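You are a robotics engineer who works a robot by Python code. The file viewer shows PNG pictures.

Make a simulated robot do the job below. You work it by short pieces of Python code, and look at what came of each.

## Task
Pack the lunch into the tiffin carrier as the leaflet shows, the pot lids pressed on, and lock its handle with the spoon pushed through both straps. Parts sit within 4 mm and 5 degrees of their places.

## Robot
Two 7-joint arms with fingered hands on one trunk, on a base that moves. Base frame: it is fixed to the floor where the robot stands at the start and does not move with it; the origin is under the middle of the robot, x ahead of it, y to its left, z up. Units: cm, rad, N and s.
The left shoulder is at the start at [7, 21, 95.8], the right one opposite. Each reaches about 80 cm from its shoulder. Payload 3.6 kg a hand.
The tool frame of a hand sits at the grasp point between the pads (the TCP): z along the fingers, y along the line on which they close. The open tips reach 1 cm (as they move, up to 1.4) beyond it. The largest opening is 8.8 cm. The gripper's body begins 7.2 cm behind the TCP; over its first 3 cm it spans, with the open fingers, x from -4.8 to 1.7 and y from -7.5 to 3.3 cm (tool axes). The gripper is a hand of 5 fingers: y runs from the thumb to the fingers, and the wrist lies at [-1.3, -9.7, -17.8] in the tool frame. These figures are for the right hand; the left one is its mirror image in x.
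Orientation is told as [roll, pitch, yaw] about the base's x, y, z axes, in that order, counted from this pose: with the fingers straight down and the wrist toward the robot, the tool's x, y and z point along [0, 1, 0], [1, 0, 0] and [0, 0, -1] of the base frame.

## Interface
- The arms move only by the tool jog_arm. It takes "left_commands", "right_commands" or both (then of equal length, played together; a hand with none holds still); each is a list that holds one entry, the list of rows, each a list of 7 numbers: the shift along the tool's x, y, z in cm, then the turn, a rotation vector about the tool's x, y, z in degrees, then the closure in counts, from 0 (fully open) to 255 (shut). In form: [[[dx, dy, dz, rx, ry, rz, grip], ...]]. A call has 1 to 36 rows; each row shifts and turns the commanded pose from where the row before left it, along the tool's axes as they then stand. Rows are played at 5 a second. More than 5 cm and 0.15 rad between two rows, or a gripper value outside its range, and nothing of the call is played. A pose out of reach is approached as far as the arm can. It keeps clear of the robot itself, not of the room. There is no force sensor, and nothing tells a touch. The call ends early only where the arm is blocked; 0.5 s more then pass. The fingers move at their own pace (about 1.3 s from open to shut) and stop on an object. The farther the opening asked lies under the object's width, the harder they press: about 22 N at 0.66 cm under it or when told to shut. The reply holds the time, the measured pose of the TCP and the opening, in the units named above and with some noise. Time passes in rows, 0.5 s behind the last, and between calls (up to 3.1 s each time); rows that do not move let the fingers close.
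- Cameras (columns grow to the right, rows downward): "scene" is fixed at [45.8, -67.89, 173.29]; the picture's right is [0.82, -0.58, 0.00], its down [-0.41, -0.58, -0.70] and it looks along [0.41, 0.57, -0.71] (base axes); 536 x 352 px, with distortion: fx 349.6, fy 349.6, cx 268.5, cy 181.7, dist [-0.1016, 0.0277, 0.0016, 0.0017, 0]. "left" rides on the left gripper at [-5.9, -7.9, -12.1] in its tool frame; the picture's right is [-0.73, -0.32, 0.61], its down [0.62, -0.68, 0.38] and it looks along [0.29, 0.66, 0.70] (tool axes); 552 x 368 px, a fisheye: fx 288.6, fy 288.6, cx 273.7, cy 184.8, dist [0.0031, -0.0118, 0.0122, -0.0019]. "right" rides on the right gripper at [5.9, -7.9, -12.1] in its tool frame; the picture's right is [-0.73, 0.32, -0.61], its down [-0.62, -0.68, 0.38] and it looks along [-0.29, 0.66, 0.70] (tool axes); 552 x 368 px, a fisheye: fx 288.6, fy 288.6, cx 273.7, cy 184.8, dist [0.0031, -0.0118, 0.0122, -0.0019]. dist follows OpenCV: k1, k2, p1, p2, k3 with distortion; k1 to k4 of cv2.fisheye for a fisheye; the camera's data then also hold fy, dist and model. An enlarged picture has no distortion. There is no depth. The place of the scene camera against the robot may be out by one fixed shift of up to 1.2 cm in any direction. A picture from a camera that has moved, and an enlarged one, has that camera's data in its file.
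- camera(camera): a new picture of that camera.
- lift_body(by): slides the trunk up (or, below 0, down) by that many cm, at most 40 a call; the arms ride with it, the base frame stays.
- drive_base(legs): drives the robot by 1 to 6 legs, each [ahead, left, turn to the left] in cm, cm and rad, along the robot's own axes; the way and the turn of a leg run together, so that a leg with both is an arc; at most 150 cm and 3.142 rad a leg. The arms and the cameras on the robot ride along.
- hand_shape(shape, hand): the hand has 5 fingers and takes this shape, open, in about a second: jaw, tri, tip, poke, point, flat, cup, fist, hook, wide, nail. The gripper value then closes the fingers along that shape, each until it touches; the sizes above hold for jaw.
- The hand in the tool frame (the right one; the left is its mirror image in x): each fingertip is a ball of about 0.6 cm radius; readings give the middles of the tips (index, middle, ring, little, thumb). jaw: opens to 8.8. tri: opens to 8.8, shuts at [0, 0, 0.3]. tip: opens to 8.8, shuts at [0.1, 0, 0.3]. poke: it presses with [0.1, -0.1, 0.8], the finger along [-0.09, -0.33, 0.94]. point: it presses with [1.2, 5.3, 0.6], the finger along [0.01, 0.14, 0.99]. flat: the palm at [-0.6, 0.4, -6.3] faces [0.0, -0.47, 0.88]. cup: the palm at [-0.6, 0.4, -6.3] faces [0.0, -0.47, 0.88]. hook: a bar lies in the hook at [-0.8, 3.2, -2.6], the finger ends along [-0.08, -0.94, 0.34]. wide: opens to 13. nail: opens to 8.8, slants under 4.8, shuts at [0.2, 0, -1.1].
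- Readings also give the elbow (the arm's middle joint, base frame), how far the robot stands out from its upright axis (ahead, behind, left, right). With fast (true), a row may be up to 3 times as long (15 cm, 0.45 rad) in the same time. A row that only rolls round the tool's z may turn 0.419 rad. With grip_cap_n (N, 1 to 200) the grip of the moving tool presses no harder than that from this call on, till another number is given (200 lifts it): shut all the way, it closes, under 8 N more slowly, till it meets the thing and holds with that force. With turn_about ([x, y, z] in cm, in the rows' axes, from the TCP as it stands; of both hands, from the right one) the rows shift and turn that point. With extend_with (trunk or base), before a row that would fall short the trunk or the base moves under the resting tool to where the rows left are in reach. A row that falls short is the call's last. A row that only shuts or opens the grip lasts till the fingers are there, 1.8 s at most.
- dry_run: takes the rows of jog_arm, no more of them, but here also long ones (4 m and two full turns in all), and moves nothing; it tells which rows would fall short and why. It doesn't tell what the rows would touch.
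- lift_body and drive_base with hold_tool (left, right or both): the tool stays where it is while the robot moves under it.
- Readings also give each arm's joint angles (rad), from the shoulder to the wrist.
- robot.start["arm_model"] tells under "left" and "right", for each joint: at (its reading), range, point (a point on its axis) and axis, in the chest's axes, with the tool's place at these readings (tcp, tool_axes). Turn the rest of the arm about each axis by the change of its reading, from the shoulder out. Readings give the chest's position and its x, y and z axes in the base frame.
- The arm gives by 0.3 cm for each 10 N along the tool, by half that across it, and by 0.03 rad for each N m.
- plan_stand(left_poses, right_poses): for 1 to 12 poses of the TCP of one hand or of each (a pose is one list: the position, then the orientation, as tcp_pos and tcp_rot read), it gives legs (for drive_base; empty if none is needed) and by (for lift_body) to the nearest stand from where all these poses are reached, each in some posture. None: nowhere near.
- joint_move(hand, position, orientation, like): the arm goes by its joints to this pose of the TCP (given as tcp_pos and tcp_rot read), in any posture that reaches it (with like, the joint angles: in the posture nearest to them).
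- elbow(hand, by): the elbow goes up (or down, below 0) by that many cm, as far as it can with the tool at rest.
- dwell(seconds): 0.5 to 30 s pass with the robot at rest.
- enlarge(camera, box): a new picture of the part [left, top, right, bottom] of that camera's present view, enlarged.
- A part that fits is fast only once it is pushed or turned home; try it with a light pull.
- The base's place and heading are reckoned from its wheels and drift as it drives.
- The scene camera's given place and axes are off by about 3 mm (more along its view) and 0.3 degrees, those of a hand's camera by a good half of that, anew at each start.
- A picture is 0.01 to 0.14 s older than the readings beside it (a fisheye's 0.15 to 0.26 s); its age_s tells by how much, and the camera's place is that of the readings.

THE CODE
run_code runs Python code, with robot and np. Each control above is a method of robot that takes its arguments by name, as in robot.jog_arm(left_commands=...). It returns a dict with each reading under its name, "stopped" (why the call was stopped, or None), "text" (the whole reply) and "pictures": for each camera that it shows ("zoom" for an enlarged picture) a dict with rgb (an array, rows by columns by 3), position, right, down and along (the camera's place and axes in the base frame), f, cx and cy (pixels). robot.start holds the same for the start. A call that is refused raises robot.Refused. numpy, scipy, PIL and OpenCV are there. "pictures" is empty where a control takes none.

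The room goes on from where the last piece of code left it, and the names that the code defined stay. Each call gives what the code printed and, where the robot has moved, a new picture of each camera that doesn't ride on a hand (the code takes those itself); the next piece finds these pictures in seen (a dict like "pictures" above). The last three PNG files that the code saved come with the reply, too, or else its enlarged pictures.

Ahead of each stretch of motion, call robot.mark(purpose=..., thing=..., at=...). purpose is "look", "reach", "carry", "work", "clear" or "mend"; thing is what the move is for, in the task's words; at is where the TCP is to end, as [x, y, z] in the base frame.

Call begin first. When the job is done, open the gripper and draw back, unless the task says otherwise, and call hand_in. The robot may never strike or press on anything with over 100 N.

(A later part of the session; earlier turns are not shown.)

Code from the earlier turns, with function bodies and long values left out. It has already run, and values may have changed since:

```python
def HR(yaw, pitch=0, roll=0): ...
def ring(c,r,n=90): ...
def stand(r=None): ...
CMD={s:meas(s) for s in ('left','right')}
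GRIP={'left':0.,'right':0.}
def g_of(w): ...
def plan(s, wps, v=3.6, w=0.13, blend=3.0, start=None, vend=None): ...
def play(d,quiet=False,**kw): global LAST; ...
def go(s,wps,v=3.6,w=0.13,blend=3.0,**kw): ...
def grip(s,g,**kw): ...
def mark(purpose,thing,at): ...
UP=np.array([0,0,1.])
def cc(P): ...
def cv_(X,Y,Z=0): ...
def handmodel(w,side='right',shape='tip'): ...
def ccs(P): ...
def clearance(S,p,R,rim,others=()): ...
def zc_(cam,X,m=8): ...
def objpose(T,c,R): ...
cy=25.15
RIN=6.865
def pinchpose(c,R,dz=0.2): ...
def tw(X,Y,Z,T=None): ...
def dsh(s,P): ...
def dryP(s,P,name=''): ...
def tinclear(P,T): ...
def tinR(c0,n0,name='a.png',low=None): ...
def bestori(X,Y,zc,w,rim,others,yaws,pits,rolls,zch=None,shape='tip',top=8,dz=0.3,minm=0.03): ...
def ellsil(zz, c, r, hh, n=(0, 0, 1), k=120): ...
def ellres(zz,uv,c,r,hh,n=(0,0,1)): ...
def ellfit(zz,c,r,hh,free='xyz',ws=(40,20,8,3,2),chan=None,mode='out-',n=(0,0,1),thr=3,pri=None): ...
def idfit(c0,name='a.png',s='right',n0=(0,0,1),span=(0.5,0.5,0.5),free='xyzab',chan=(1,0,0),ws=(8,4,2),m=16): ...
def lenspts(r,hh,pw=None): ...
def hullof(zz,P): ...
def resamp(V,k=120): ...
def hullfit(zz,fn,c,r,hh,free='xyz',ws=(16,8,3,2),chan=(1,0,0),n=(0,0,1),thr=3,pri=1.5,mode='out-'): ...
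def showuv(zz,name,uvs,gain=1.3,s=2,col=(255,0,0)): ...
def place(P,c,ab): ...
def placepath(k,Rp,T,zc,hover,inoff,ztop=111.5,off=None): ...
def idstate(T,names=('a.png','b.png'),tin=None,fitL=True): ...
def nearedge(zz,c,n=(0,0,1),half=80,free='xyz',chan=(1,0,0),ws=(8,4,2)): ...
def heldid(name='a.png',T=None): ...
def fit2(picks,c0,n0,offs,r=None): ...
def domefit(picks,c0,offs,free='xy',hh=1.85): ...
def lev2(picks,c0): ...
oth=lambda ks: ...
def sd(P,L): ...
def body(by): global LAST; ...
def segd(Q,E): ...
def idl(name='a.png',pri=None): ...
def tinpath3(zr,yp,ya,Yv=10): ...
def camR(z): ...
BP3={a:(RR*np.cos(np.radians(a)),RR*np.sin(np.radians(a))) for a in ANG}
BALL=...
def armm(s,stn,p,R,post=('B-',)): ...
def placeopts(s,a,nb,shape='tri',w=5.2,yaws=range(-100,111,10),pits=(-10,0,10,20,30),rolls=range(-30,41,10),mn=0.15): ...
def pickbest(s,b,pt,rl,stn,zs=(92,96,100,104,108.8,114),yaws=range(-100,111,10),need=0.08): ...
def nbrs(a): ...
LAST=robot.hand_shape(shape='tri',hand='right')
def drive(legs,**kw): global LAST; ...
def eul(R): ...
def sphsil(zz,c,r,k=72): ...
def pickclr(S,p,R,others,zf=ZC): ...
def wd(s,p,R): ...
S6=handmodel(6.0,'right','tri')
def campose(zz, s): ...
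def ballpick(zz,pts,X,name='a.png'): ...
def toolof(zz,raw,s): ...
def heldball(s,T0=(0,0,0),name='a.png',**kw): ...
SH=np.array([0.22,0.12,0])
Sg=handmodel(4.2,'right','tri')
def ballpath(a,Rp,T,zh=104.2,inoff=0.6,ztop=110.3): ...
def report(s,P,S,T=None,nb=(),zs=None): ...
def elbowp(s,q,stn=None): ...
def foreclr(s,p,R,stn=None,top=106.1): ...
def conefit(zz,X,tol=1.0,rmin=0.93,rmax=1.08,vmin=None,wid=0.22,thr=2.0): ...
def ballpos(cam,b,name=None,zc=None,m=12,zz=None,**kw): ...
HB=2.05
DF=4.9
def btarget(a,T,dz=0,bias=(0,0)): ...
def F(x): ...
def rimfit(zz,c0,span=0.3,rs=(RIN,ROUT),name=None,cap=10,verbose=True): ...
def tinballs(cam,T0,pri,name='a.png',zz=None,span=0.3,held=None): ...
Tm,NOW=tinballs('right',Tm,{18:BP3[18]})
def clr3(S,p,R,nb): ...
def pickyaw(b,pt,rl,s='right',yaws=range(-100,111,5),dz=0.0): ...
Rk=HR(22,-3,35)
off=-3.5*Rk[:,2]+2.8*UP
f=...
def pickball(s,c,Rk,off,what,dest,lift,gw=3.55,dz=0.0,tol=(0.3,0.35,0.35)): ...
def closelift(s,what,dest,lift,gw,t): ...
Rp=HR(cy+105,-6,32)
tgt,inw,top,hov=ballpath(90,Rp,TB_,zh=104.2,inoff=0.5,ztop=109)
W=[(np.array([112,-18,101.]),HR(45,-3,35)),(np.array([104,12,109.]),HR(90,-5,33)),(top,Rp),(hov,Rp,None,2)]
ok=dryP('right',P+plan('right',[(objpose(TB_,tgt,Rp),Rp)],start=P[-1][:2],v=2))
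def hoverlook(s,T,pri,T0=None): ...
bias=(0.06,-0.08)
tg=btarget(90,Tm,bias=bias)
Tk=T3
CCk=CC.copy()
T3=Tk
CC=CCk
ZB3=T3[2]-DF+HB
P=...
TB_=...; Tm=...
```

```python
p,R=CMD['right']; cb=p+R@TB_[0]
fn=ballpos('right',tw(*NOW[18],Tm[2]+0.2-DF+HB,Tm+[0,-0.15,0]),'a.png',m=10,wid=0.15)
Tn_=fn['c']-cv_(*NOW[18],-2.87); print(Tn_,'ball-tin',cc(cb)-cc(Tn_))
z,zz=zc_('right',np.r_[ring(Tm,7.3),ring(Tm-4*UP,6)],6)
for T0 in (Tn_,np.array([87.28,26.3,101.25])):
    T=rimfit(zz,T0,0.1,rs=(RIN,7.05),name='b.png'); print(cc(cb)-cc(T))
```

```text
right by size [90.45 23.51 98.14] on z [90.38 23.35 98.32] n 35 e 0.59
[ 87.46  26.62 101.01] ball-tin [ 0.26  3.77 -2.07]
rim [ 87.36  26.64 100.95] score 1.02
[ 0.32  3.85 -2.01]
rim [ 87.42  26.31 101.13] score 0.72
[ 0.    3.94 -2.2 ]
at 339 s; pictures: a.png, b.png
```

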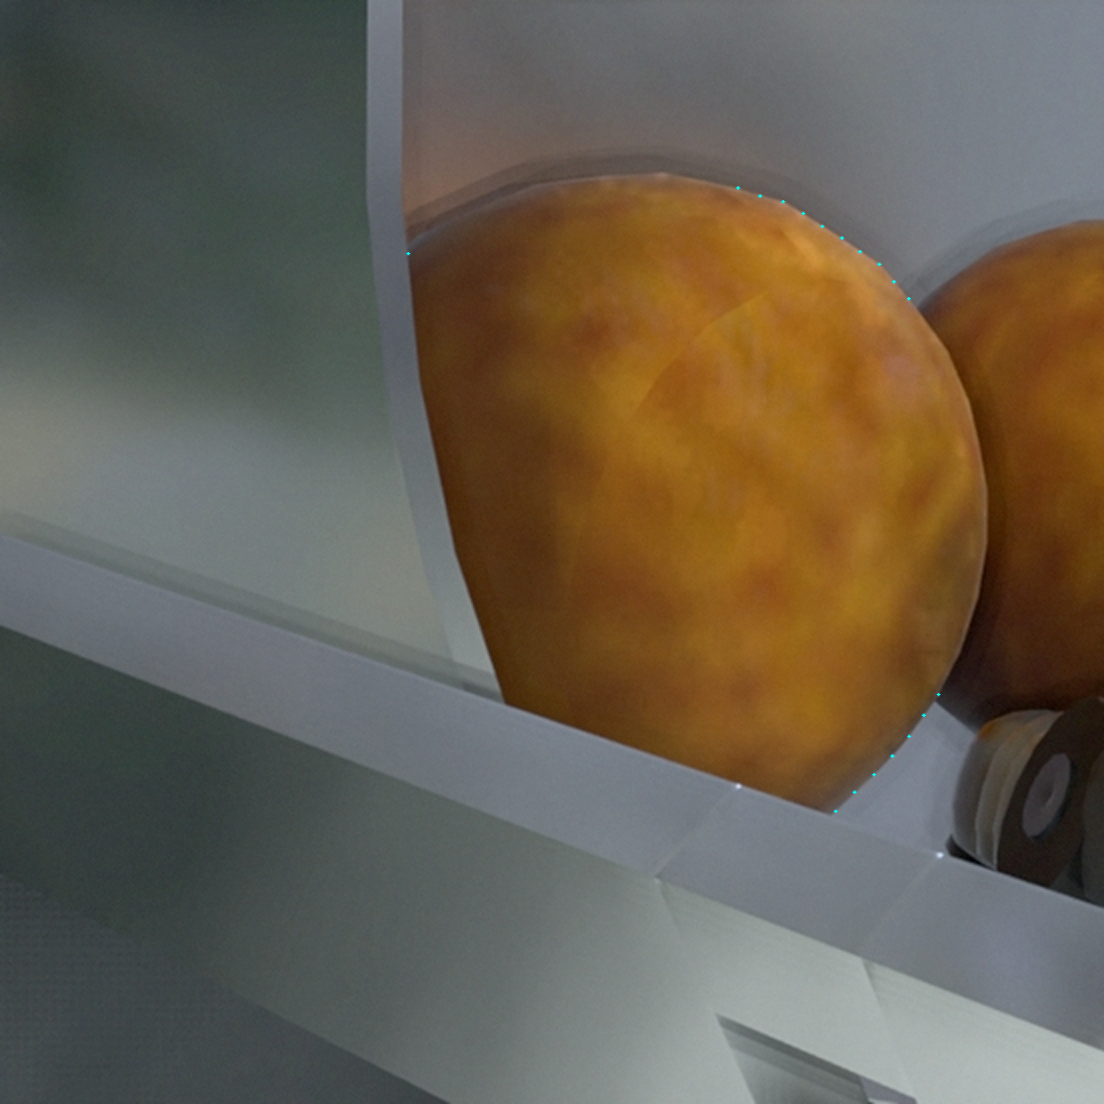

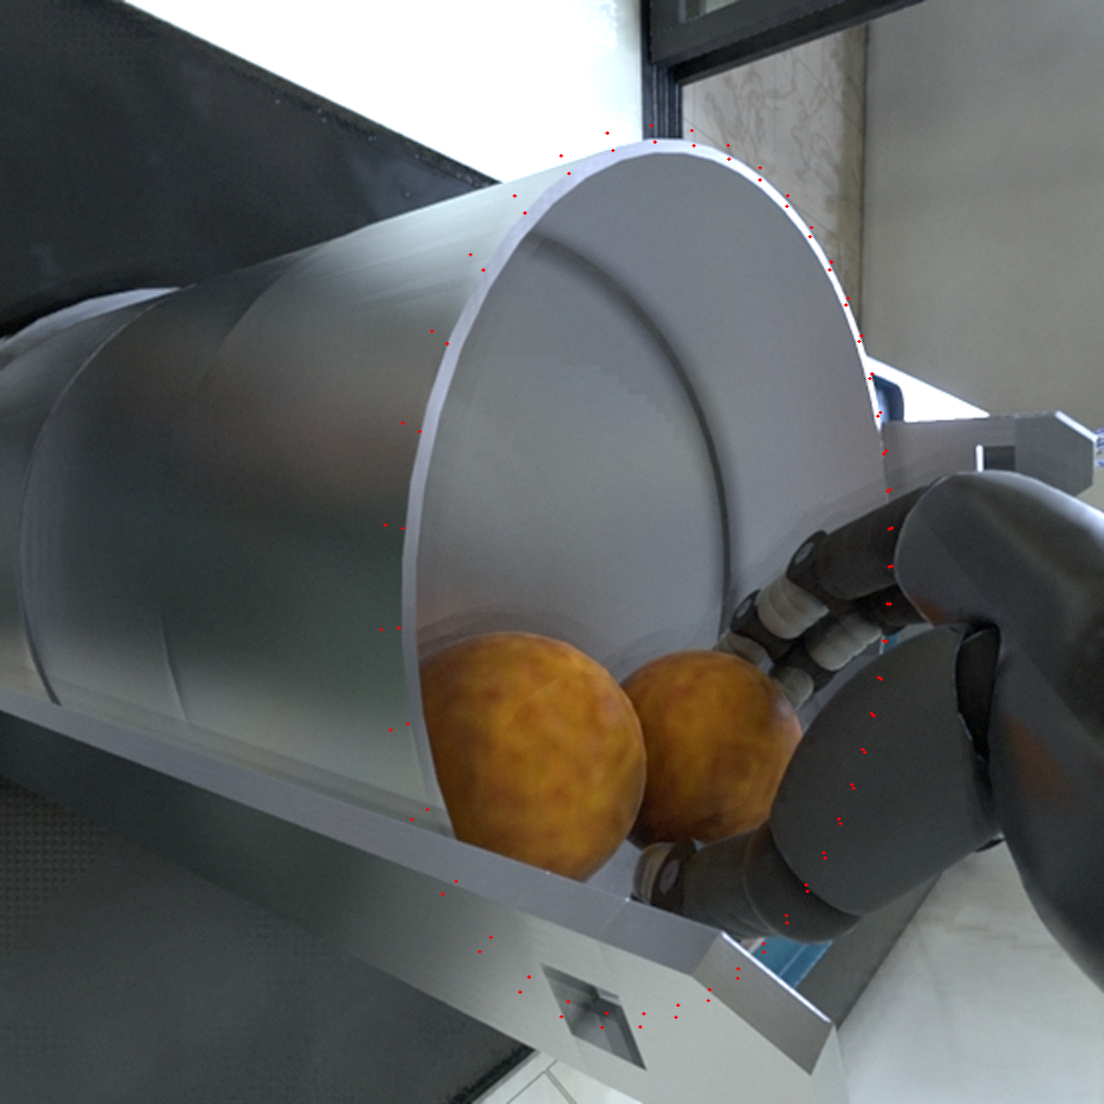

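```python
def setdown(s,d,dz,what,gw=5.1,Ru=None,zup=105.5,side=np.zeros(3),S=None,nb=()):
    p,R=CMD[s]; g=GRIP[s]; n=max(2,int(np.ceil(dz/0.28))+1)
    play({s:[(p+d*min(1,(k+1)/(n-1)*1.3)-dz*min(1,(k+1)/(n-0.4))*UP,R,g) for k in range(n)]},quiet=True)
    p,R=CMD[s]; mark('clear',what,np.r_[p[:2],zup])
    play({s:[(p,R,g_of(gw))]},quiet=True); print('open',LAST[s+'_grip_width'])
    P=plan(s,[(p+1.8*UP+0.3*side,R,None,1.0),(np.r_[p[:2],zup]+side,R if Ru is None else Ru)],v=2.2,blend=0.8)
    if dryP(s,P): play({s:P})
setdown('right',cv_(-0.22,0.22),0.8,'second ball',side=0.5*inw+cv_(-0.2,0))
Tm,out=tinballs('right',T3,{18:NOW[18],90:BP3[90]},span=0.4)
```

```text
open 5.28
dry  every row is in reach
t 342.9 stopped None chest [49.69, 14.76, 98.99]
  right [90.58, 28.38, 105.55] [-32.2, 6.1, 130.1] w 5.21 q [2.2, 0.48, -1.57, 1.76, 2.22, -1.0, -0.97] elb [85.66, -11.52, 115.82]
  lag [-0.06 -0.02  0.05] [ 0.03 -0.24 -0.01]
rim [ 87.55  26.48 101.56] score 1.62
18 size [ 4.02  1.53 -3.  ] on z [4.07 1.46] err [0.12 0.17] n 46 e 0.87
90 size [ 0.09  4.12 -2.86] on z [0.1  4.11] err [ 0.1  -0.04] n 119 e 0.60
at 343 s; pictures: scene, a.png
```

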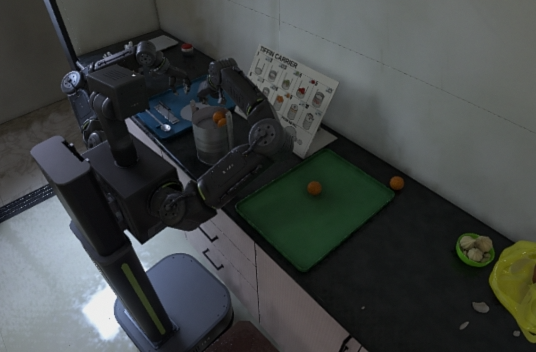

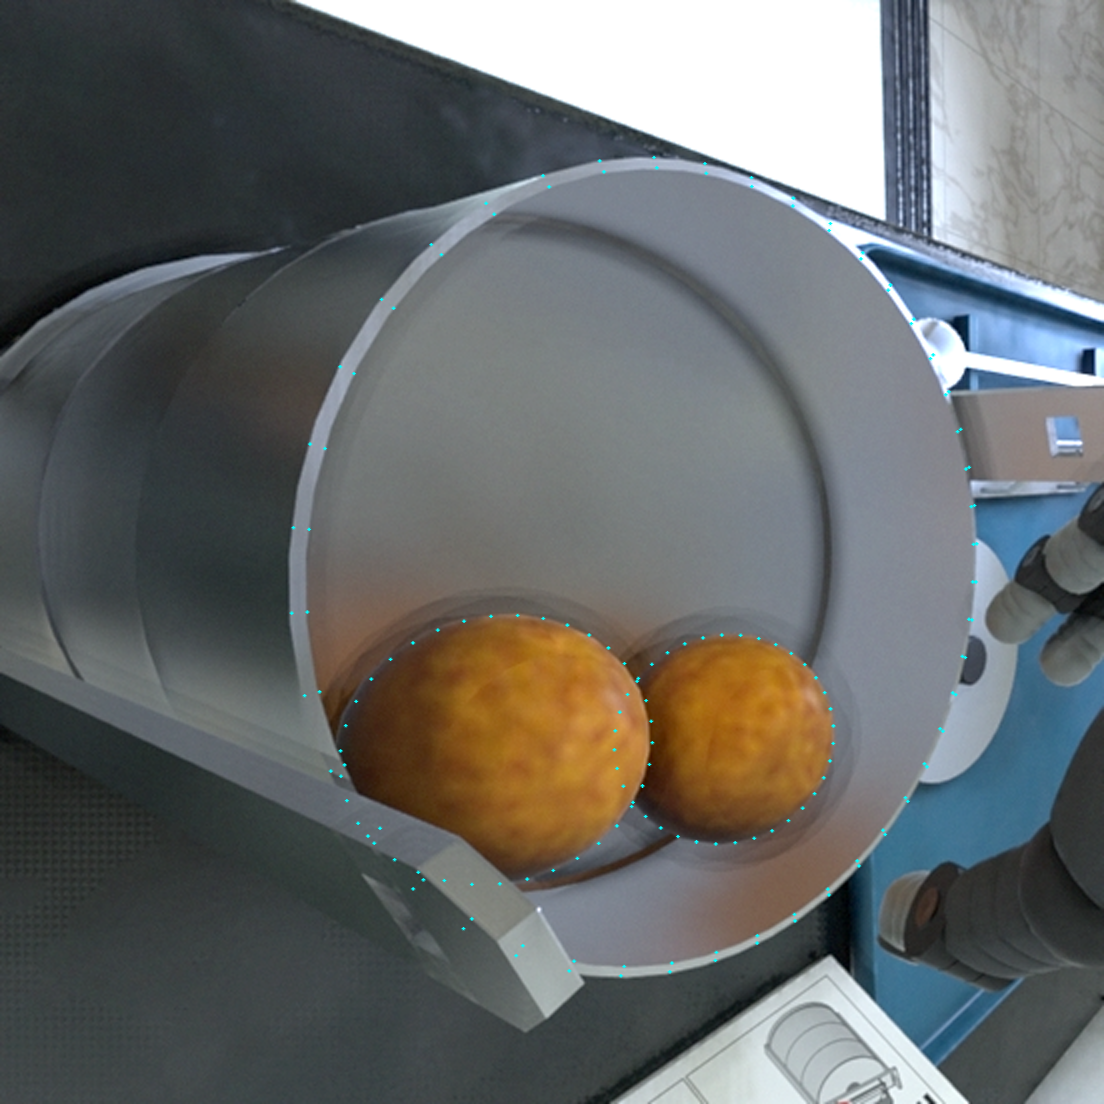

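```python
NOW={18:np.array([4.08,1.41]),90:np.array([0.1,4.11])}; st=stand()
BALL[0]=np.array([77.46,7.66,87.1])+SH; BALL[1]=np.array([103.4,-11.4,87.5])+SH
for shape in ('tri','tip'):
    L=placeopts('left',306,[18],shape,4.9,range(-90,-44,4),(-4,0,4,8,12,16),range(-12,17,4),mn=-0.1); L.sort(key=lambda x:-x[0])
    for m,yw,pt,rl,p,R in L[:7]:
        print(shape,'%.2f(%+d,%d,%d)'%(m,yw,pt,rl),['%.2f'%armm('left',st[:3]+[z_],p,R) for z_ in (99,104,110)],np.round(clr3(handmodel(4.9,'left',shape),p,R,[18]),2))
for yw in range(-90,-29,10):
    R=HR(yw,8,0); print(yw,'d %.1f'%wd('left',BALL[0],R),[round(float(armm('left',st,BALL[0]+dz*UP,R)),2) for dz in (0,7,18)])
L=placeopts('right',306,[18],'tri',4.9,range(100,141,4),(-12,-8,-4,0,4),range(-24,9,4),mn=0.1); L.sort(key=lambda x:-x[0])
for m,yw,pt,rl,p,R in L[:7]: print('right tri %.2f(%+d,%d,%d)'%(m,yw,pt,rl),['%.2f'%armm('right',st[:3]+[z_],p,R) for z_ in (99,104,110)],np.round(clr3(handmodel(4.9,'right','tri'),p,R,[18]),2))
```

```text
tri 0.17(-70,16,4) ['0.18', '0.10', '0.05'] [1.02 0.17 0.19 0.42]
tri 0.12(-66,16,8) ['0.17', '0.10', '0.05'] [0.71 0.31 0.12 0.42]
tri 0.12(-66,16,4) ['0.15', '0.07', '0.02'] [1.46 0.15 0.12 0.42]
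tri 0.11(-70,16,0) ['0.15', '0.07', '0.02'] [1.72 0.11 0.31 0.42]
tri 0.08(-66,12,4) ['0.20', '0.12', '0.06'] [1.64 0.21 0.08 0.62]
tri 0.07(-66,12,0) ['0.18', '0.09', '0.03'] [1.65 0.13 0.07 0.62]
tri 0.03(-74,16,4) ['0.20', '0.13', '0.08'] [0.56 0.05 0.03 0.42]
tip 0.28(-74,16,0) ['0.18', '0.10', '0.05'] [1.25 0.28 0.3  0.42]
tip 0.26(-70,12,0) ['0.20', '0.11', '0.06'] [1.61 0.27 0.26 0.62]
tip 0.25(-54,8,12) ['0.21', '0.13', '0.07'] [1.62 0.31 0.25 0.83]
tip 0.25(-58,4,0) ['0.25', '0.16', '0.09'] [1.14 0.25 0.37 1.04]
tip 0.25(-62,8,0) ['0.21', '0.12', '0.06'] [1.36 0.25 0.39 0.83]
tip 0.22(-66,12,0) ['0.18', '0.09', '0.03'] [1.57 0.22 0.41 0.62]
tip 0.22(-54,4,4) ['0.25', '0.16', '0.09'] [1.26 0.22 0.22 1.04]
-90 d 31.9 [0.3, 0.36, 0.49]
-80 d 30.2 [0.23, 0.3, 0.51]
-70 d 28.7 [0.17, 0.24, 0.46]
-60 d 27.6 [0.13, 0.2, 0.43]
-50 d 26.9 [0.11, 0.18, 0.4]
-40 d 26.8 [0.1, 0.17, 0.4]
-30 d 27.2 [0.12, 0.19, 0.3]
right tri 0.58(+116,-8,-16) ['0.00', '0.01', '0.13'] [1.08 0.74 0.58 0.62]
right tri 0.57(+116,-12,-4) ['0.06', '0.18', '0.31'] [1.11 0.58 0.77 0.57]
right tri 0.53(+112,-12,-4) ['0.09', '0.21', '0.34'] [1.07 0.53 0.98 0.57]
right tri 0.52(+112,-8,-24) ['0.00', '0.00', '0.05'] [1.07 0.58 0.59 0.52]
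right tri 0.51(+112,-12,-8) ['0.03', '0.15', '0.28'] [1.08 0.59 0.95 0.51]
right tri 0.51(+116,-12,-8) ['0.00', '0.12', '0.25'] [1.16 0.72 0.75 0.51]
right tri 0.51(+120,-12,-8) ['0.00', '0.09', '0.21'] [1.27 0.51 0.56 0.51]
at 343 s; pictures: none, as the robot has not moved
```

```python
S6L=handmodel(6.0,'left','tri')
def carclr(S,p,R):
    P=ccs(p+S[:,:3]@R.T); r=S[:,3]
    return min((np.hypot(np.maximum(np.hypot(P[:,0],P[:,1])-7.1,0),np.maximum(P[:,2]-T3[2],0))-r).min(),clearance(S,p,R,T3[2])['strap'][0])
for pt,rl in [(14,4),(10,4),(10,8)]:
    for yw in (-85,-75,-65,-55):
        R=HR(yw,pt,rl); print(pt,rl,yw,'d %.1f'%wd('left',BALL[0],R),'car %.1f'%carclr(S6L,BALL[0],R),foreclr('left',BALL[0],R)[::2])
```

```text
14 4 -85 d 30.9 car -2.7 ['59B+ m0.06 f1.6 z88', '75B+ m0.11 f1.4 z94', '90B+ m0.15 f1.5 z101', '105B+ m0.16 f2.1 z107', '119B+ m0.08 f2.5 z113', '135B+ m0.26 f2.8 z119', '150B- m0.26 f2.8 z123', '165B- m0.19 f2.8 z125', '180B- m0.10 f2.8 z126']
14 4 -75 d 28.8 car -0.6 ['59B+ m0.16 f3.5 z88', '75B+ m0.18 f3.4 z94', '90B+ m0.18 f3.4 z101', '105B+ m0.18 f3.9 z107', '119B+ m0.18 f4.5 z114', '135B+ m0.18 f4.9 z119', '150B+ m0.18 f5.0 z123', '165B- m0.18 f5.0 z126', '180B- m0.09 f5.0 z127']
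14 4 -65 d 27.1 car 1.8 ['59B+ m0.05 f5.1 z87', '75B+ m0.11 f5.0 z94', '90B+ m0.11 f5.1 z101', '105B+ m0.11 f5.7 z108', '119B+ m0.11 f6.5 z114', '135B+ m0.11 f7.0 z119', '150B- m0.11 f7.3 z124', '165B- m0.01 f7.3 z126', '180B- m0.05 f7.3 z127']
14 4 -55 d 25.7 car 4.2 ['75B+ m0.06 f6.0 z94', '90B+ m0.06 f6.1 z101', '105B+ m0.06 f6.9 z108', '119B+ m0.06 f8.1 z114', '135B+ m0.06 f9.1 z120', '150B+ m0.01 f9.6 z124', '165B- m0.02 f9.7 z127', '180B- m0.01 f9.7 z128']
10 4 -85 d 31.6 car -2.0 ['59B+ m0.08 f1.3 z88', '75B+ m0.13 f1.2 z95', '90B+ m0.15 f1.7 z101', '105B+ m0.14 f2.7 z108', '119B+ m0.05 f3.3 z114', '135B+ m0.28 f3.6 z119', '150B+ m0.28 f3.6 z123', '165B+ m0.23 f3.6 z126', '180B+ m0.11 f3.6 z126']
10 4 -75 d 29.7 car -0.2 ['59B+ m0.08 f3.0 z88', '75B+ m0.21 f2.9 z94', '90B+ m0.21 f3.2 z101', '105B+ m0.21 f4.1 z108', '119B+ m0.21 f4.9 z114', '135B+ m0.21 f5.3 z119', '150B+ m0.21 f5.3 z124', '165B+ m0.21 f5.3 z126', '180B+ m0.07 f5.3 z127']
10 4 -65 d 28.1 car 1.9 ['75B+ m0.15 f4.3 z94', '90B+ m0.15 f4.6 z101', '105B+ m0.15 f5.6 z108', '119B+ m0.15 f6.6 z114', '135B+ m0.15 f7.2 z120', '150B- m0.15 f7.4 z124', '165B- m0.10 f7.4 z127', '180B- m0.04 f7.4 z127']
10 4 -55 d 26.9 car 4.1 ['75B+ m0.06 f5.2 z94', '90B+ m0.10 f5.5 z101', '105B+ m0.10 f6.7 z108', '119B+ m0.10 f8.1 z114', '135B+ m0.10 f9.1 z120', '150B+ m0.10 f9.6 z124', '165B- m0.06 f9.6 z127', '180B- m0.00 f9.6 z128']
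10 8 -85 d 32.6 car -3.1 ['59B+ m0.06 f0.4 z88', '75B+ m0.09 f0.2 z94', '90B+ m0.08 f1.0 z101', '105B+ m0.02 f2.0 z107', '119B- m0.32 f2.4 z113', '150B+ m0.32 f2.6 z123', '165B+ m0.20 f2.6 z125', '180B+ m0.10 f2.6 z126']
10 8 -75 d 30.5 car -1.4 ['59B+ m0.12 f2.2 z88', '75B+ m0.24 f2.1 z94', '90B+ m0.24 f2.3 z101', '105B+ m0.24 f3.2 z108', '119B+ m0.24 f3.8 z114', '135B+ m0.24 f4.1 z119', '150B+ m0.24 f4.1 z123', '165B+ m0.23 f4.1 z126', '180B+ m0.10 f4.1 z127']
10 8 -65 d 28.7 car 0.6 ['59B+ m0.04 f3.8 z88', '75B+ m0.17 f3.7 z94', '90B+ m0.17 f3.9 z101', '105B+ m0.17 f4.7 z108', '119B+ m0.17 f5.6 z114', '135B+ m0.17 f6.1 z119', '150B- m0.17 f6.2 z124', '165B- m0.17 f6.2 z126', '180B- m0.06 f6.2 z127']
10 8 -55 d 27.2 car 2.8 ['75B+ m0.12 f5.0 z94', '90B+ m0.12 f5.2 z101', '105B+ m0.12 f6.2 z108', '119B+ m0.12 f7.3 z114', '135B+ m0.12 f8.0 z120', '150B+ m0.05 f8.4 z124', '165B+ m0.11 f8.4 z127', '180B- m0.02 f8.4 z128']
at 343 s; pictures: none, as the robot has not moved
```

```python
for yw,pt,rl in [(116,-8,-18),(116,-6,-20),(116,-8,-14),(114,-8,-20),(116,-4,-20),(120,-4,-20)]:
    R=HR(cy+yw,pt,rl); p=tw(*BP3[306],ZB3,T3); print(yw,pt,rl,np.round(clr3(handmodel(4.9,'right','tri'),p,R,[18]),2),['%.2f/%.2f'%(armm('right',st[:3]+[z_],p,R),armm('right',st[:3]+[z_],p+10*UP,R)) for z_ in (114,118,122,126)])
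for pt,rl in [(-3,-24),(-2,-22),(-4,-24)]:
    d,y=pickyaw(BALL[2],pt,rl,dz=-0.15); R=HR(y,pt,rl); print(pt,rl,y,round(d,1),pickclr(S6,pinchpose(BALL[2],R,-0.15),R,[]), [round(wd('right',pinchpose(BALL[2],HR(y2,pt,rl),-0.15),HR(y2,pt,rl)),1) for y2 in (-50,-45,-40)])
```

```text
116 -8 -18 [1.12 0.74 0.53 0.59] ['0.18/0.00', '0.24/0.07', '0.30/0.14', '0.35/0.21']
116 -6 -20 [1.05 0.73 0.43 0.67] ['0.15/0.00', '0.21/0.04', '0.27/0.11', '0.32/0.18']
116 -8 -14 [1.03 0.75 0.62 0.64] ['0.24/0.04', '0.31/0.13', '0.37/0.20', '0.42/0.28']
114 -8 -20 [1.08 0.66 0.58 0.57] ['0.16/0.00', '0.23/0.05', '0.29/0.13', '0.34/0.20']
116 -4 -20 [0.93 0.7  0.38 0.78] ['0.15/0.00', '0.21/0.04', '0.26/0.11', '0.31/0.18']
120 -4 -20 [1.13 0.88 0.18 0.78] ['0.10/0.00', '0.17/0.00', '0.22/0.07', '0.27/0.14']
-3 -24 -60 59.0 floor 0.50(0) cam 14.17 balls 9.00 wall 5.49 tray 0.67(1) [59.2, 59.5, 59.9]
-2 -22 -60 59.2 floor 0.58(0) cam 14.16 balls 9.00 wall 5.50 tray 0.80(1) [59.3, 59.5, 59.9]
-4 -24 -60 59.2 floor 0.44(0) cam 14.27 balls 9.00 wall 5.50 tray 0.67(1) [59.5, 59.8, 60.2]
at 343 s; pictures: none, as the robot has not moved
```

```python
Rk=HR(-52,-3,-24); pk=pinchpose(BALL[2],Rk,-0.15); off=-3.0*Rk[:,2]+2.8*UP
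p,R=CMD['right']
W=[(np.r_[p[:2],109.5],HR(125,-5,30)),(np.array([104,12,109.]),HR(75,-3,18),g_of(5.8)),(np.array([116,-12,101.]),HR(5,0,0)),(pk+off,Rk)]
P=plan('right',W,w=0.14,blend=[2.5,10,10]); report('right',P[::2],handmodel(5.8,'right','tri'),nb=[18,90]); print(len(P))
if dryP('right',P+plan('right',[(pk,Rk)],start=P[-1][:2],v=2)):
    mark('reach','third ball',pk)
    play({'right':P})
    f=ballpos('right',BALL[2],'a.png',m=25); print('in tool',Rk.T@(f['c']-CMD['right'][0]),'want',Rk.T@(BALL[2]-CMD['right'][0]))
```

```text
[ -0.5   3.7 106.6] strap 2.9 wall 4.2 nb 5.4 ball 5.0 d 43 [0.39]
[  2.4   4.4 109.4] strap 4.7 wall 7.1 nb 7.2 ball 4.5 d 45 [0.36]
[  8.6   6.  109.3] strap 5.7 wall 6.5 nb 8.2 ball 3.6 d 45 [0.41]
[ 14.7   7.4 109. ] strap 8.0 wall 9.4 nb 9.0 ball 7.7 d 46 [0.37]
[ 20.8   8.5 108.3] strap 12.9 wall 14.4 nb 9.0 ball 13.0 d 46 [0.34]
[ 26.7   9.  107. ] strap 18.3 wall 19.9 nb 9.0 ball 18.4 d 47 [0.29]
[ 32.5   9.1 105.3] strap 20.4 wall 23.3 nb 9.0 ball 23.9 d 47 [0.31]
[ 38.3   9.3 103.5] strap 23.3 wall 25.8 nb 9.0 ball 29.5 d 48 [0.32]
[ 44.    9.6 101.7] strap 27.0 wall 29.1 nb 9.0 ball 35.0 d 50 [0.3]
[49.2 10.2 99.8] strap 31.2 wall 33.1 nb 9.0 ball 40.3 d 51 [0.29]
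[54.  11.1 97.7] strap 35.8 wall 37.3 nb 9.0 ball 45.1 d 53 [0.33]
[58.6 12.1 95.5] strap 40.8 wall 42.1 nb 9.0 ball 49.8 d 55 [0.39]
[63.  13.1 93.4] strap 43.9 wall 45.0 nb 9.0 ball 54.4 d 58 [0.43]
[65.  13.6 92.5] strap 45.3 wall 46.4 nb 9.0 ball 56.4 d 59 [0.43]
27
dry  every row is in reach
t 349.5 stopped None chest [49.81, 14.65, 98.9]
  right [127.63, -26.7, 92.51] [24.2, 2.8, -52.0] w 5.86 q [1.93, 0.8, -2.08, 0.58, 1.67, -0.97, 1.05] elb [86.31, -20.05, 105.57]
  lag [0.21 0.   0.01] [-0.04 -0.26 -0.03]
right by size [127.97 -26.    87.09] on z [127.96 -26.    87.1 ] n 128 e 0.40
in tool [-1.42  0.07  5.29] want [-1.14  0.15  5.4 ]
at 349 s; pictures: scene, a.png
```

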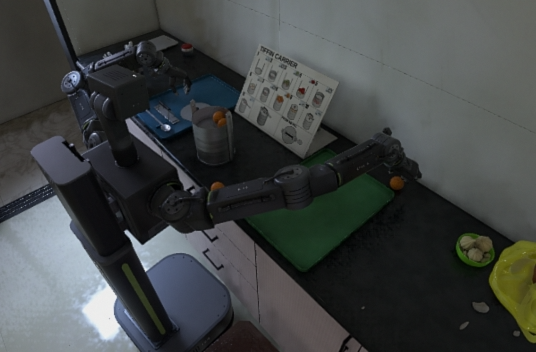

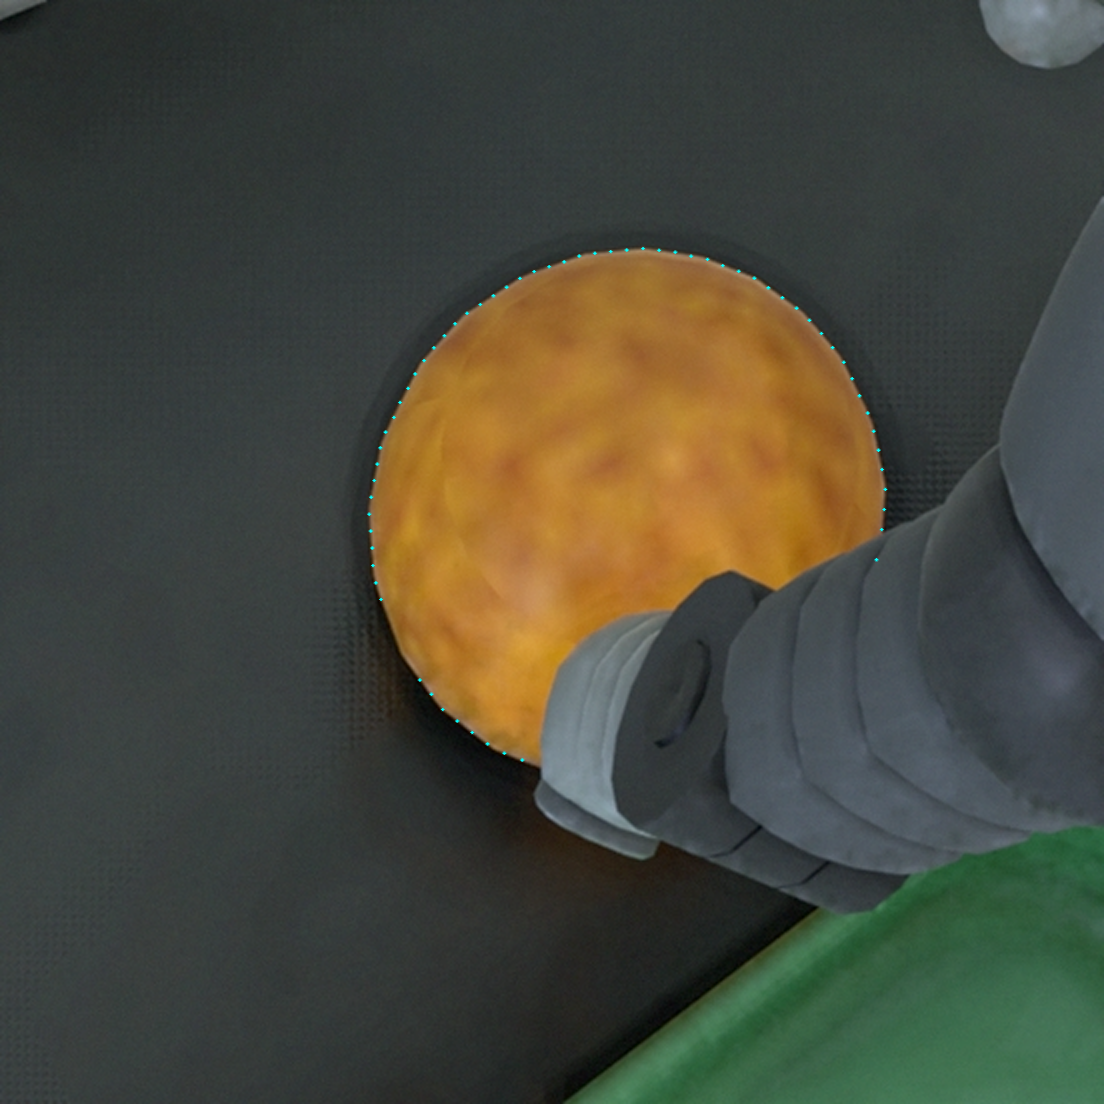

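```python
def pickball(s,c,Rk,off,what,dest,lift,gw=3.55,dz=-0.3,want=-0.1,tol=(0.3,0.35,0.3)):
    pk=pinchpose(c,Rk,dz); P=plan(s,[(pk+0.3*off,Rk,None,1.4),(pk,Rk,None,0.7)],v=1.8,blend=0.5)
    if not dryP(s,P): return
    mark('reach',what,pk); play({s:P})
    f=ballpos(s,c,'a.png',m=25); t=Rk.T@(f['c']-CMD[s][0]); print('in tool',t.round(2))
    if (np.abs(t-[0,0,want])>tol).any(): print('not centred'); return
    return closelift(s,what,dest,lift,gw,t)
cB=f['c'].copy()
TB_=pickball('right',cB,Rk,off,'third ball',tw(*BP3[306],ZB3,T3),[-1.2,0.5,3.5],gw=3.45)
```

```text
dry  every row is in reach
t 351.1 stopped None chest [49.81, 14.65, 98.9]
  right [128.04, -25.83, 86.97] [24.3, 2.8, -52.0] w 5.86 q [1.83, 0.83, -2.08, 0.65, 1.62, -0.87, 1.15] elb [86.38, -20.56, 103.63]
  lag [-0.01  0.09  0.15] [-0.02 -0.38  0.02]
right by size [128.15 -26.15  86.78] on z [128.05 -26.01  87.09] n 86 e 0.49
in tool [-0.07  0.24 -0.  ]
closed 4.01
t 353.8 stopped None chest [49.82, 14.65, 98.9]
  right [126.84, -25.45, 90.4] [24.3, 2.9, -52.1] w 3.91 q [1.94, 0.88, -2.08, 0.78, 1.56, -0.94, 1.21] elb [85.04, -21.9, 105.17]
  lag [-0.01 -0.03  0.08] [ 0.12 -0.28 -0.1 ]
[[0.73, 2.56, 0.31], [-0.8, 2.51, 0.28], [-2.13, -0.66, -5.19], [-3.06, -0.64, -5.59], [-0.01, -2.59, 0.37]]
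right by size [126.91 -25.69  90.49] on z [126.98 -25.79  90.28] n 96 e 0.52
held [-0.04  0.24 -0.22]
at 354 s; pictures: scene, a.png, b.png
```

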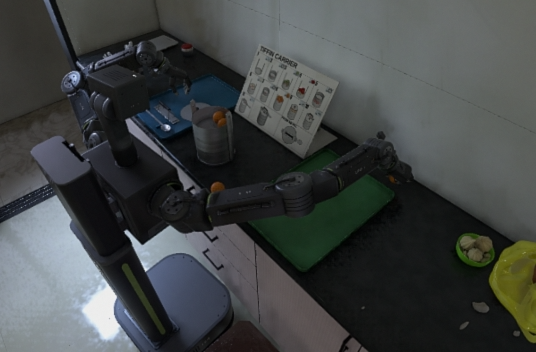

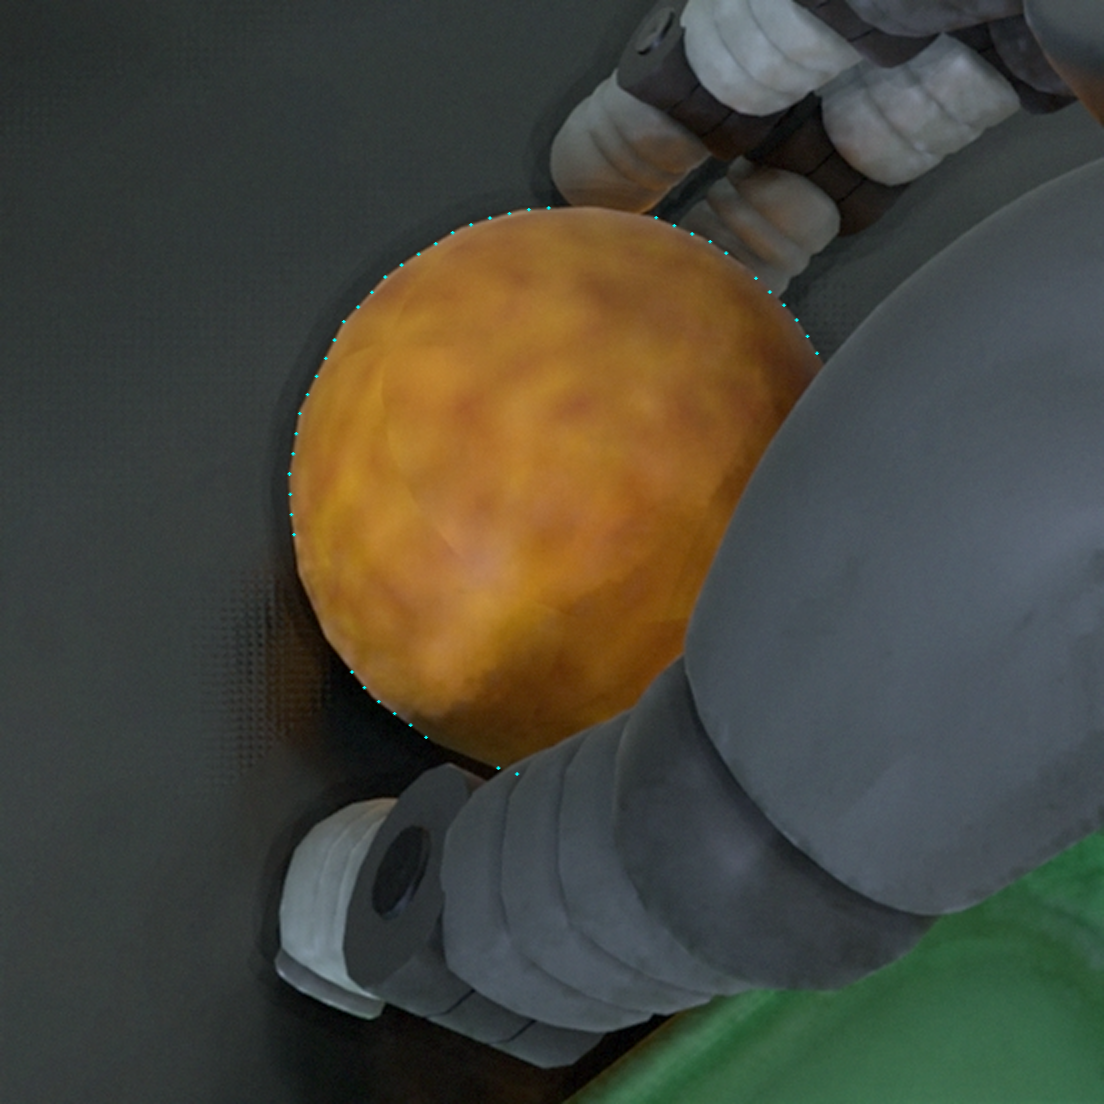

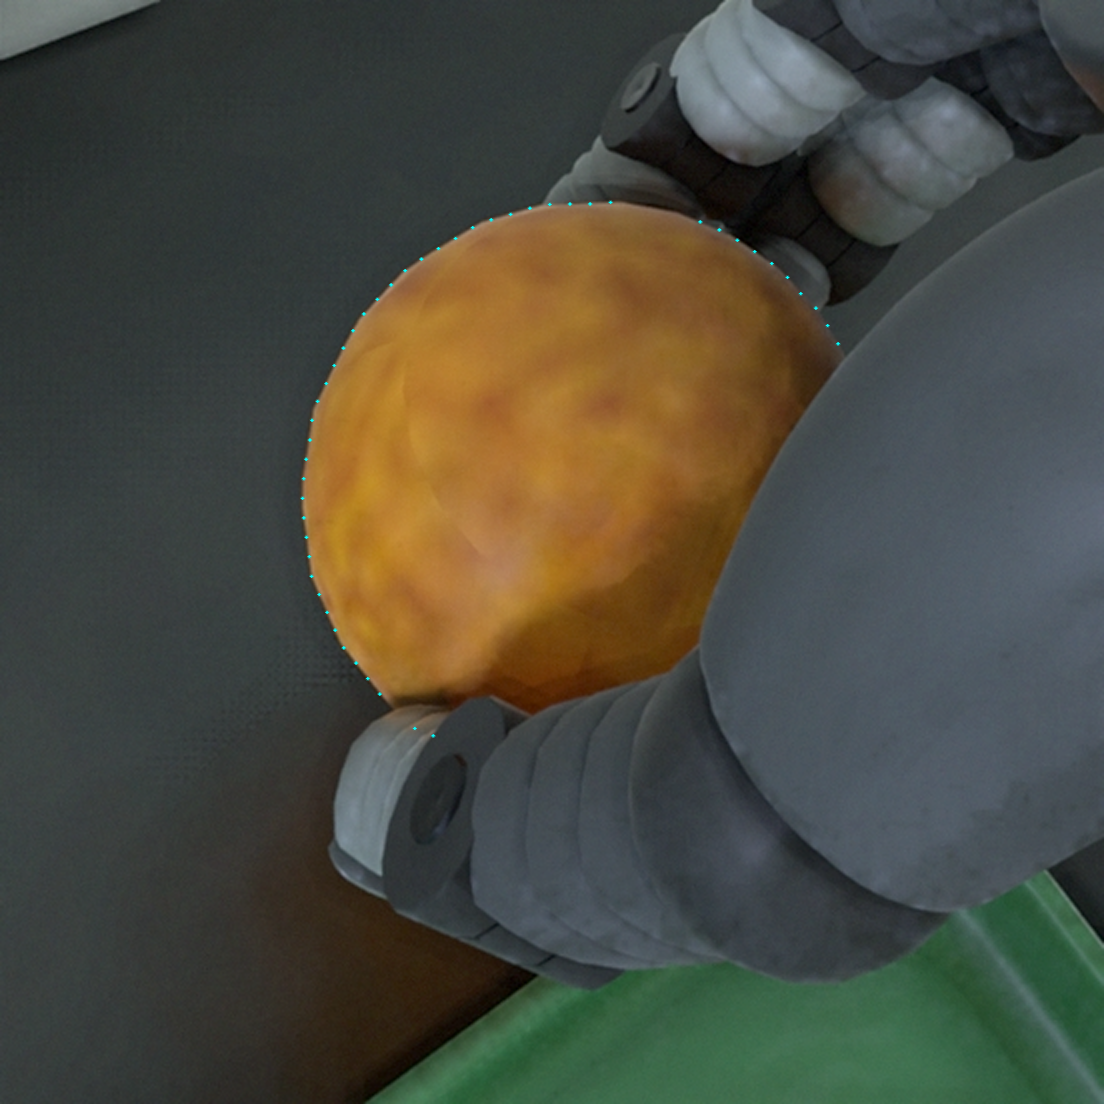

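```python
body(23); st=stand()
Rp=HR(cy+116,-7,-19); tgt,inw,top,hov=ballpath(306,Rp,TB_,zh=104.0,inoff=0.4,ztop=109.3)
W=[(np.array([111,-10,112.]),HR(20,-4,-10)),(np.array([99,10,110.]),HR(95,-6,-6)),(top,HR(cy+114,-7,-13)),(hov,Rp,None,2)]
P=plan('right',W,v=3.2,w=0.14,blend=[10,8,2.5]); print(len(P)); report('right',P[8:],Sg,TB_,[18,90])
print(foreclr('right',objpose(TB_,tgt,Rp),Rp))
print(np.round(clr3(handmodel(4.9,'right','tri'),objpose(TB_,tgt,Rp),Rp,[18]),2))
ok=dryP('right',P+plan('right',[(objpose(TB_,tgt,Rp),Rp)],start=P[-1][:2],v=2))
```

```text
t 357.3 stopped None chest [49.85, 14.58, 121.99]
  left [87.44, 50.88, 122.28] [-0.1, 0.1, -15.0] w 2.46 q [2.58, 1.3, -2.09, 2.04, 1.83, -1.25, 0.28] elb [53.17, 66.24, 130.14]
  right [126.78, -25.43, 113.3] [24.2, 2.8, -52.0] w 3.87 q [1.96, 0.87, -2.13, 0.78, 1.58, -0.93, 1.21] elb [85.26, -21.97, 128.77]
  lag left [-0.07 -0.06 -0.15] [ 0.   -0.   -0.11]
  lag right [-0.07 -0.01 -0.02] [-0.05 -0.34 -0.04]
28
[ 45.3   7.  112.1] strap 36.4 wall 38.7 nb 9.0 ball 36.5 d 47 [0.36]
[ 43.    6.4 112. ] strap 35.0 wall 36.7 nb 9.0 ball 34.1 d 46 [0.34]
[ 40.6   5.8 111.8] strap 33.0 wall 34.6 nb 9.0 ball 31.7 d 46 [0.33]
[ 38.2   5.4 111.6] strap 30.2 wall 31.9 nb 9.0 ball 29.2 d 45 [0.32]
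[ 35.8   5.1 111.4] strap 27.4 wall 29.1 nb 9.0 ball 26.7 d 44 [0.3]
[ 33.3   4.9 111.2] strap 24.6 wall 26.4 nb 9.0 ball 24.2 d 44 [0.32]
[ 30.9   4.6 111. ] strap 21.8 wall 23.7 nb 9.0 ball 21.7 d 44 [0.37]
[ 28.4   4.4 110.8] strap 19.1 wall 21.1 nb 9.0 ball 19.2 d 43 [0.42]
[ 26.    4.1 110.5] strap 16.4 wall 18.5 nb 9.0 ball 16.7 d 43 [0.4]
[ 23.4   3.8 110.3] strap 13.7 wall 16.0 nb 9.0 ball 14.2 d 43 [0.37]
[ 20.8   3.3 110.1] strap 10.9 wall 13.5 nb 9.0 ball 11.5 d 43 [0.33]
[ 18.    2.6 110. ] strap 8.0 wall 11.0 nb 9.0 ball 8.7 d 43 [0.3]
[ 15.1   1.7 109.8] strap 5.2 wall 8.8 nb 9.0 ball 5.9 d 43 [0.3]
[ 12.    0.6 109.6] strap 3.0 wall 7.2 nb 8.7 ball 3.3 d 43 [0.29]
[  9.1  -0.5 109.5] strap 2.4 wall 6.6 nb 7.6 ball 1.4 d 43 [0.28]
[  6.1  -1.6 109.3] strap 3.1 wall 7.0 nb 7.5 ball 1.4 d 43 [0.27]
[  3.3  -2.6 108.8] strap 2.8 wall 6.6 nb 7.9 ball 3.0 d 44 [0.24]
[  2.5  -2.9 106.7] strap 2.0 wall 4.7 nb 6.0 ball 3.2 d 44 [0.22]
[  2.5  -2.9 104.8] strap 1.6 wall 3.0 nb 4.2 ball 3.1 d 45 [0.21]
[  2.5  -2.9 103.8] strap 1.5 wall 2.3 nb 3.4 ball 3.1 d 45 [0.2]
['105B+ m0.16 f11.2 z124', '105B- m0.16 f11.2 z124', '119B+ m0.29 f11.2 z129', '119B- m0.29 f11.2 z129', '135B+ m0.25 f11.2 z133', '135B- m0.08 f11.2 z133', '150B+ m0.06 f11.2 z136']
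[0.8  0.47 0.49 0.47]
dry  every row is in reach
at 357 s; pictures: scene
```

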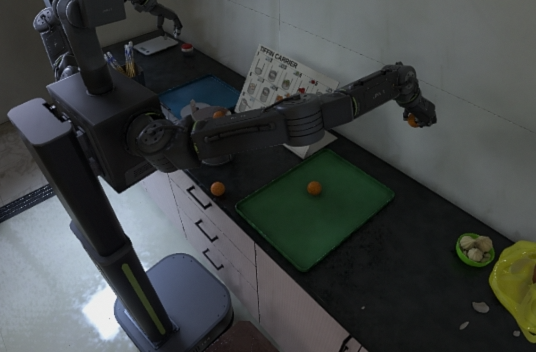

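```python
if ok:
    play({'right':P}); TB_,Tm,out=hoverlook('right',TB_,NOW)
def relclr(Tm,p,R,nb,w=4.9,shape='tri',s='right'):
    global T3,CC,ZB3
    Tk,Ck=T3,CC; T3=Tm.copy(); ZB3=T3[2]-DF+HB; CC=np.r_[Tm[:2],0]
    try: return np.round(clr3(handmodel(w,s,shape),p,R,nb),2)
    finally: T3,CC=Tk,Ck; ZB3=T3[2]-DF+HB
tg=btarget(306,Tm)
for a in [(116,-7,-19),(119,-7,-19),(119,-7,-22),(116,-7,-22),(122,-7,-19),(113,-7,-19)]:
    R=HR(cy+a[0],*a[1:]); print(a,relclr(Tm,objpose(TB_,tg,R),R,[18]))
```

```text
t 364.2 stopped None chest [49.97, 14.7, 122.18]
  right [85.9, 22.88, 103.74] [18.9, 6.9, 141.2] w 3.76 q [1.78, 0.3, -1.85, 1.64, 2.38, -1.31, -1.0] elb [90.99, -4.69, 127.5]
  lag [-0.03 -0.01 -0.09] [ 0.16 -0.04  0.04]
right by size [ 85.82  23.25 103.98] on z [ 85.83  23.24 104.  ] n 99 e 0.74
rim [ 87.45  26.36 101.39] score 1.00
18 size [ 4.    1.59 -3.47] on z [4.15 1.5 ] err [0.2  0.21] n 42 e 0.81
90 size [ 0.09  4.12 -2.83] on z [0.08 4.13] err [ 0.08 -0.02] n 95 e 0.51
held [-0.14  0.29 -0.25] ball-tin [ 2.13 -2.8   2.59]
(116, -7, -19) [0.69 0.3  0.59 0.48]
(119, -7, -19) [0.83 0.42 0.43 0.48]
(119, -7, -22) [0.9  0.41 0.37 0.46]
(116, -7, -22) [0.76 0.29 0.54 0.46]
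(122, -7, -19) [0.97 0.55 0.26 0.48]
(113, -7, -19) [0.57 0.18 0.76 0.48]
at 364 s; pictures: scene, b.png, a.png
```

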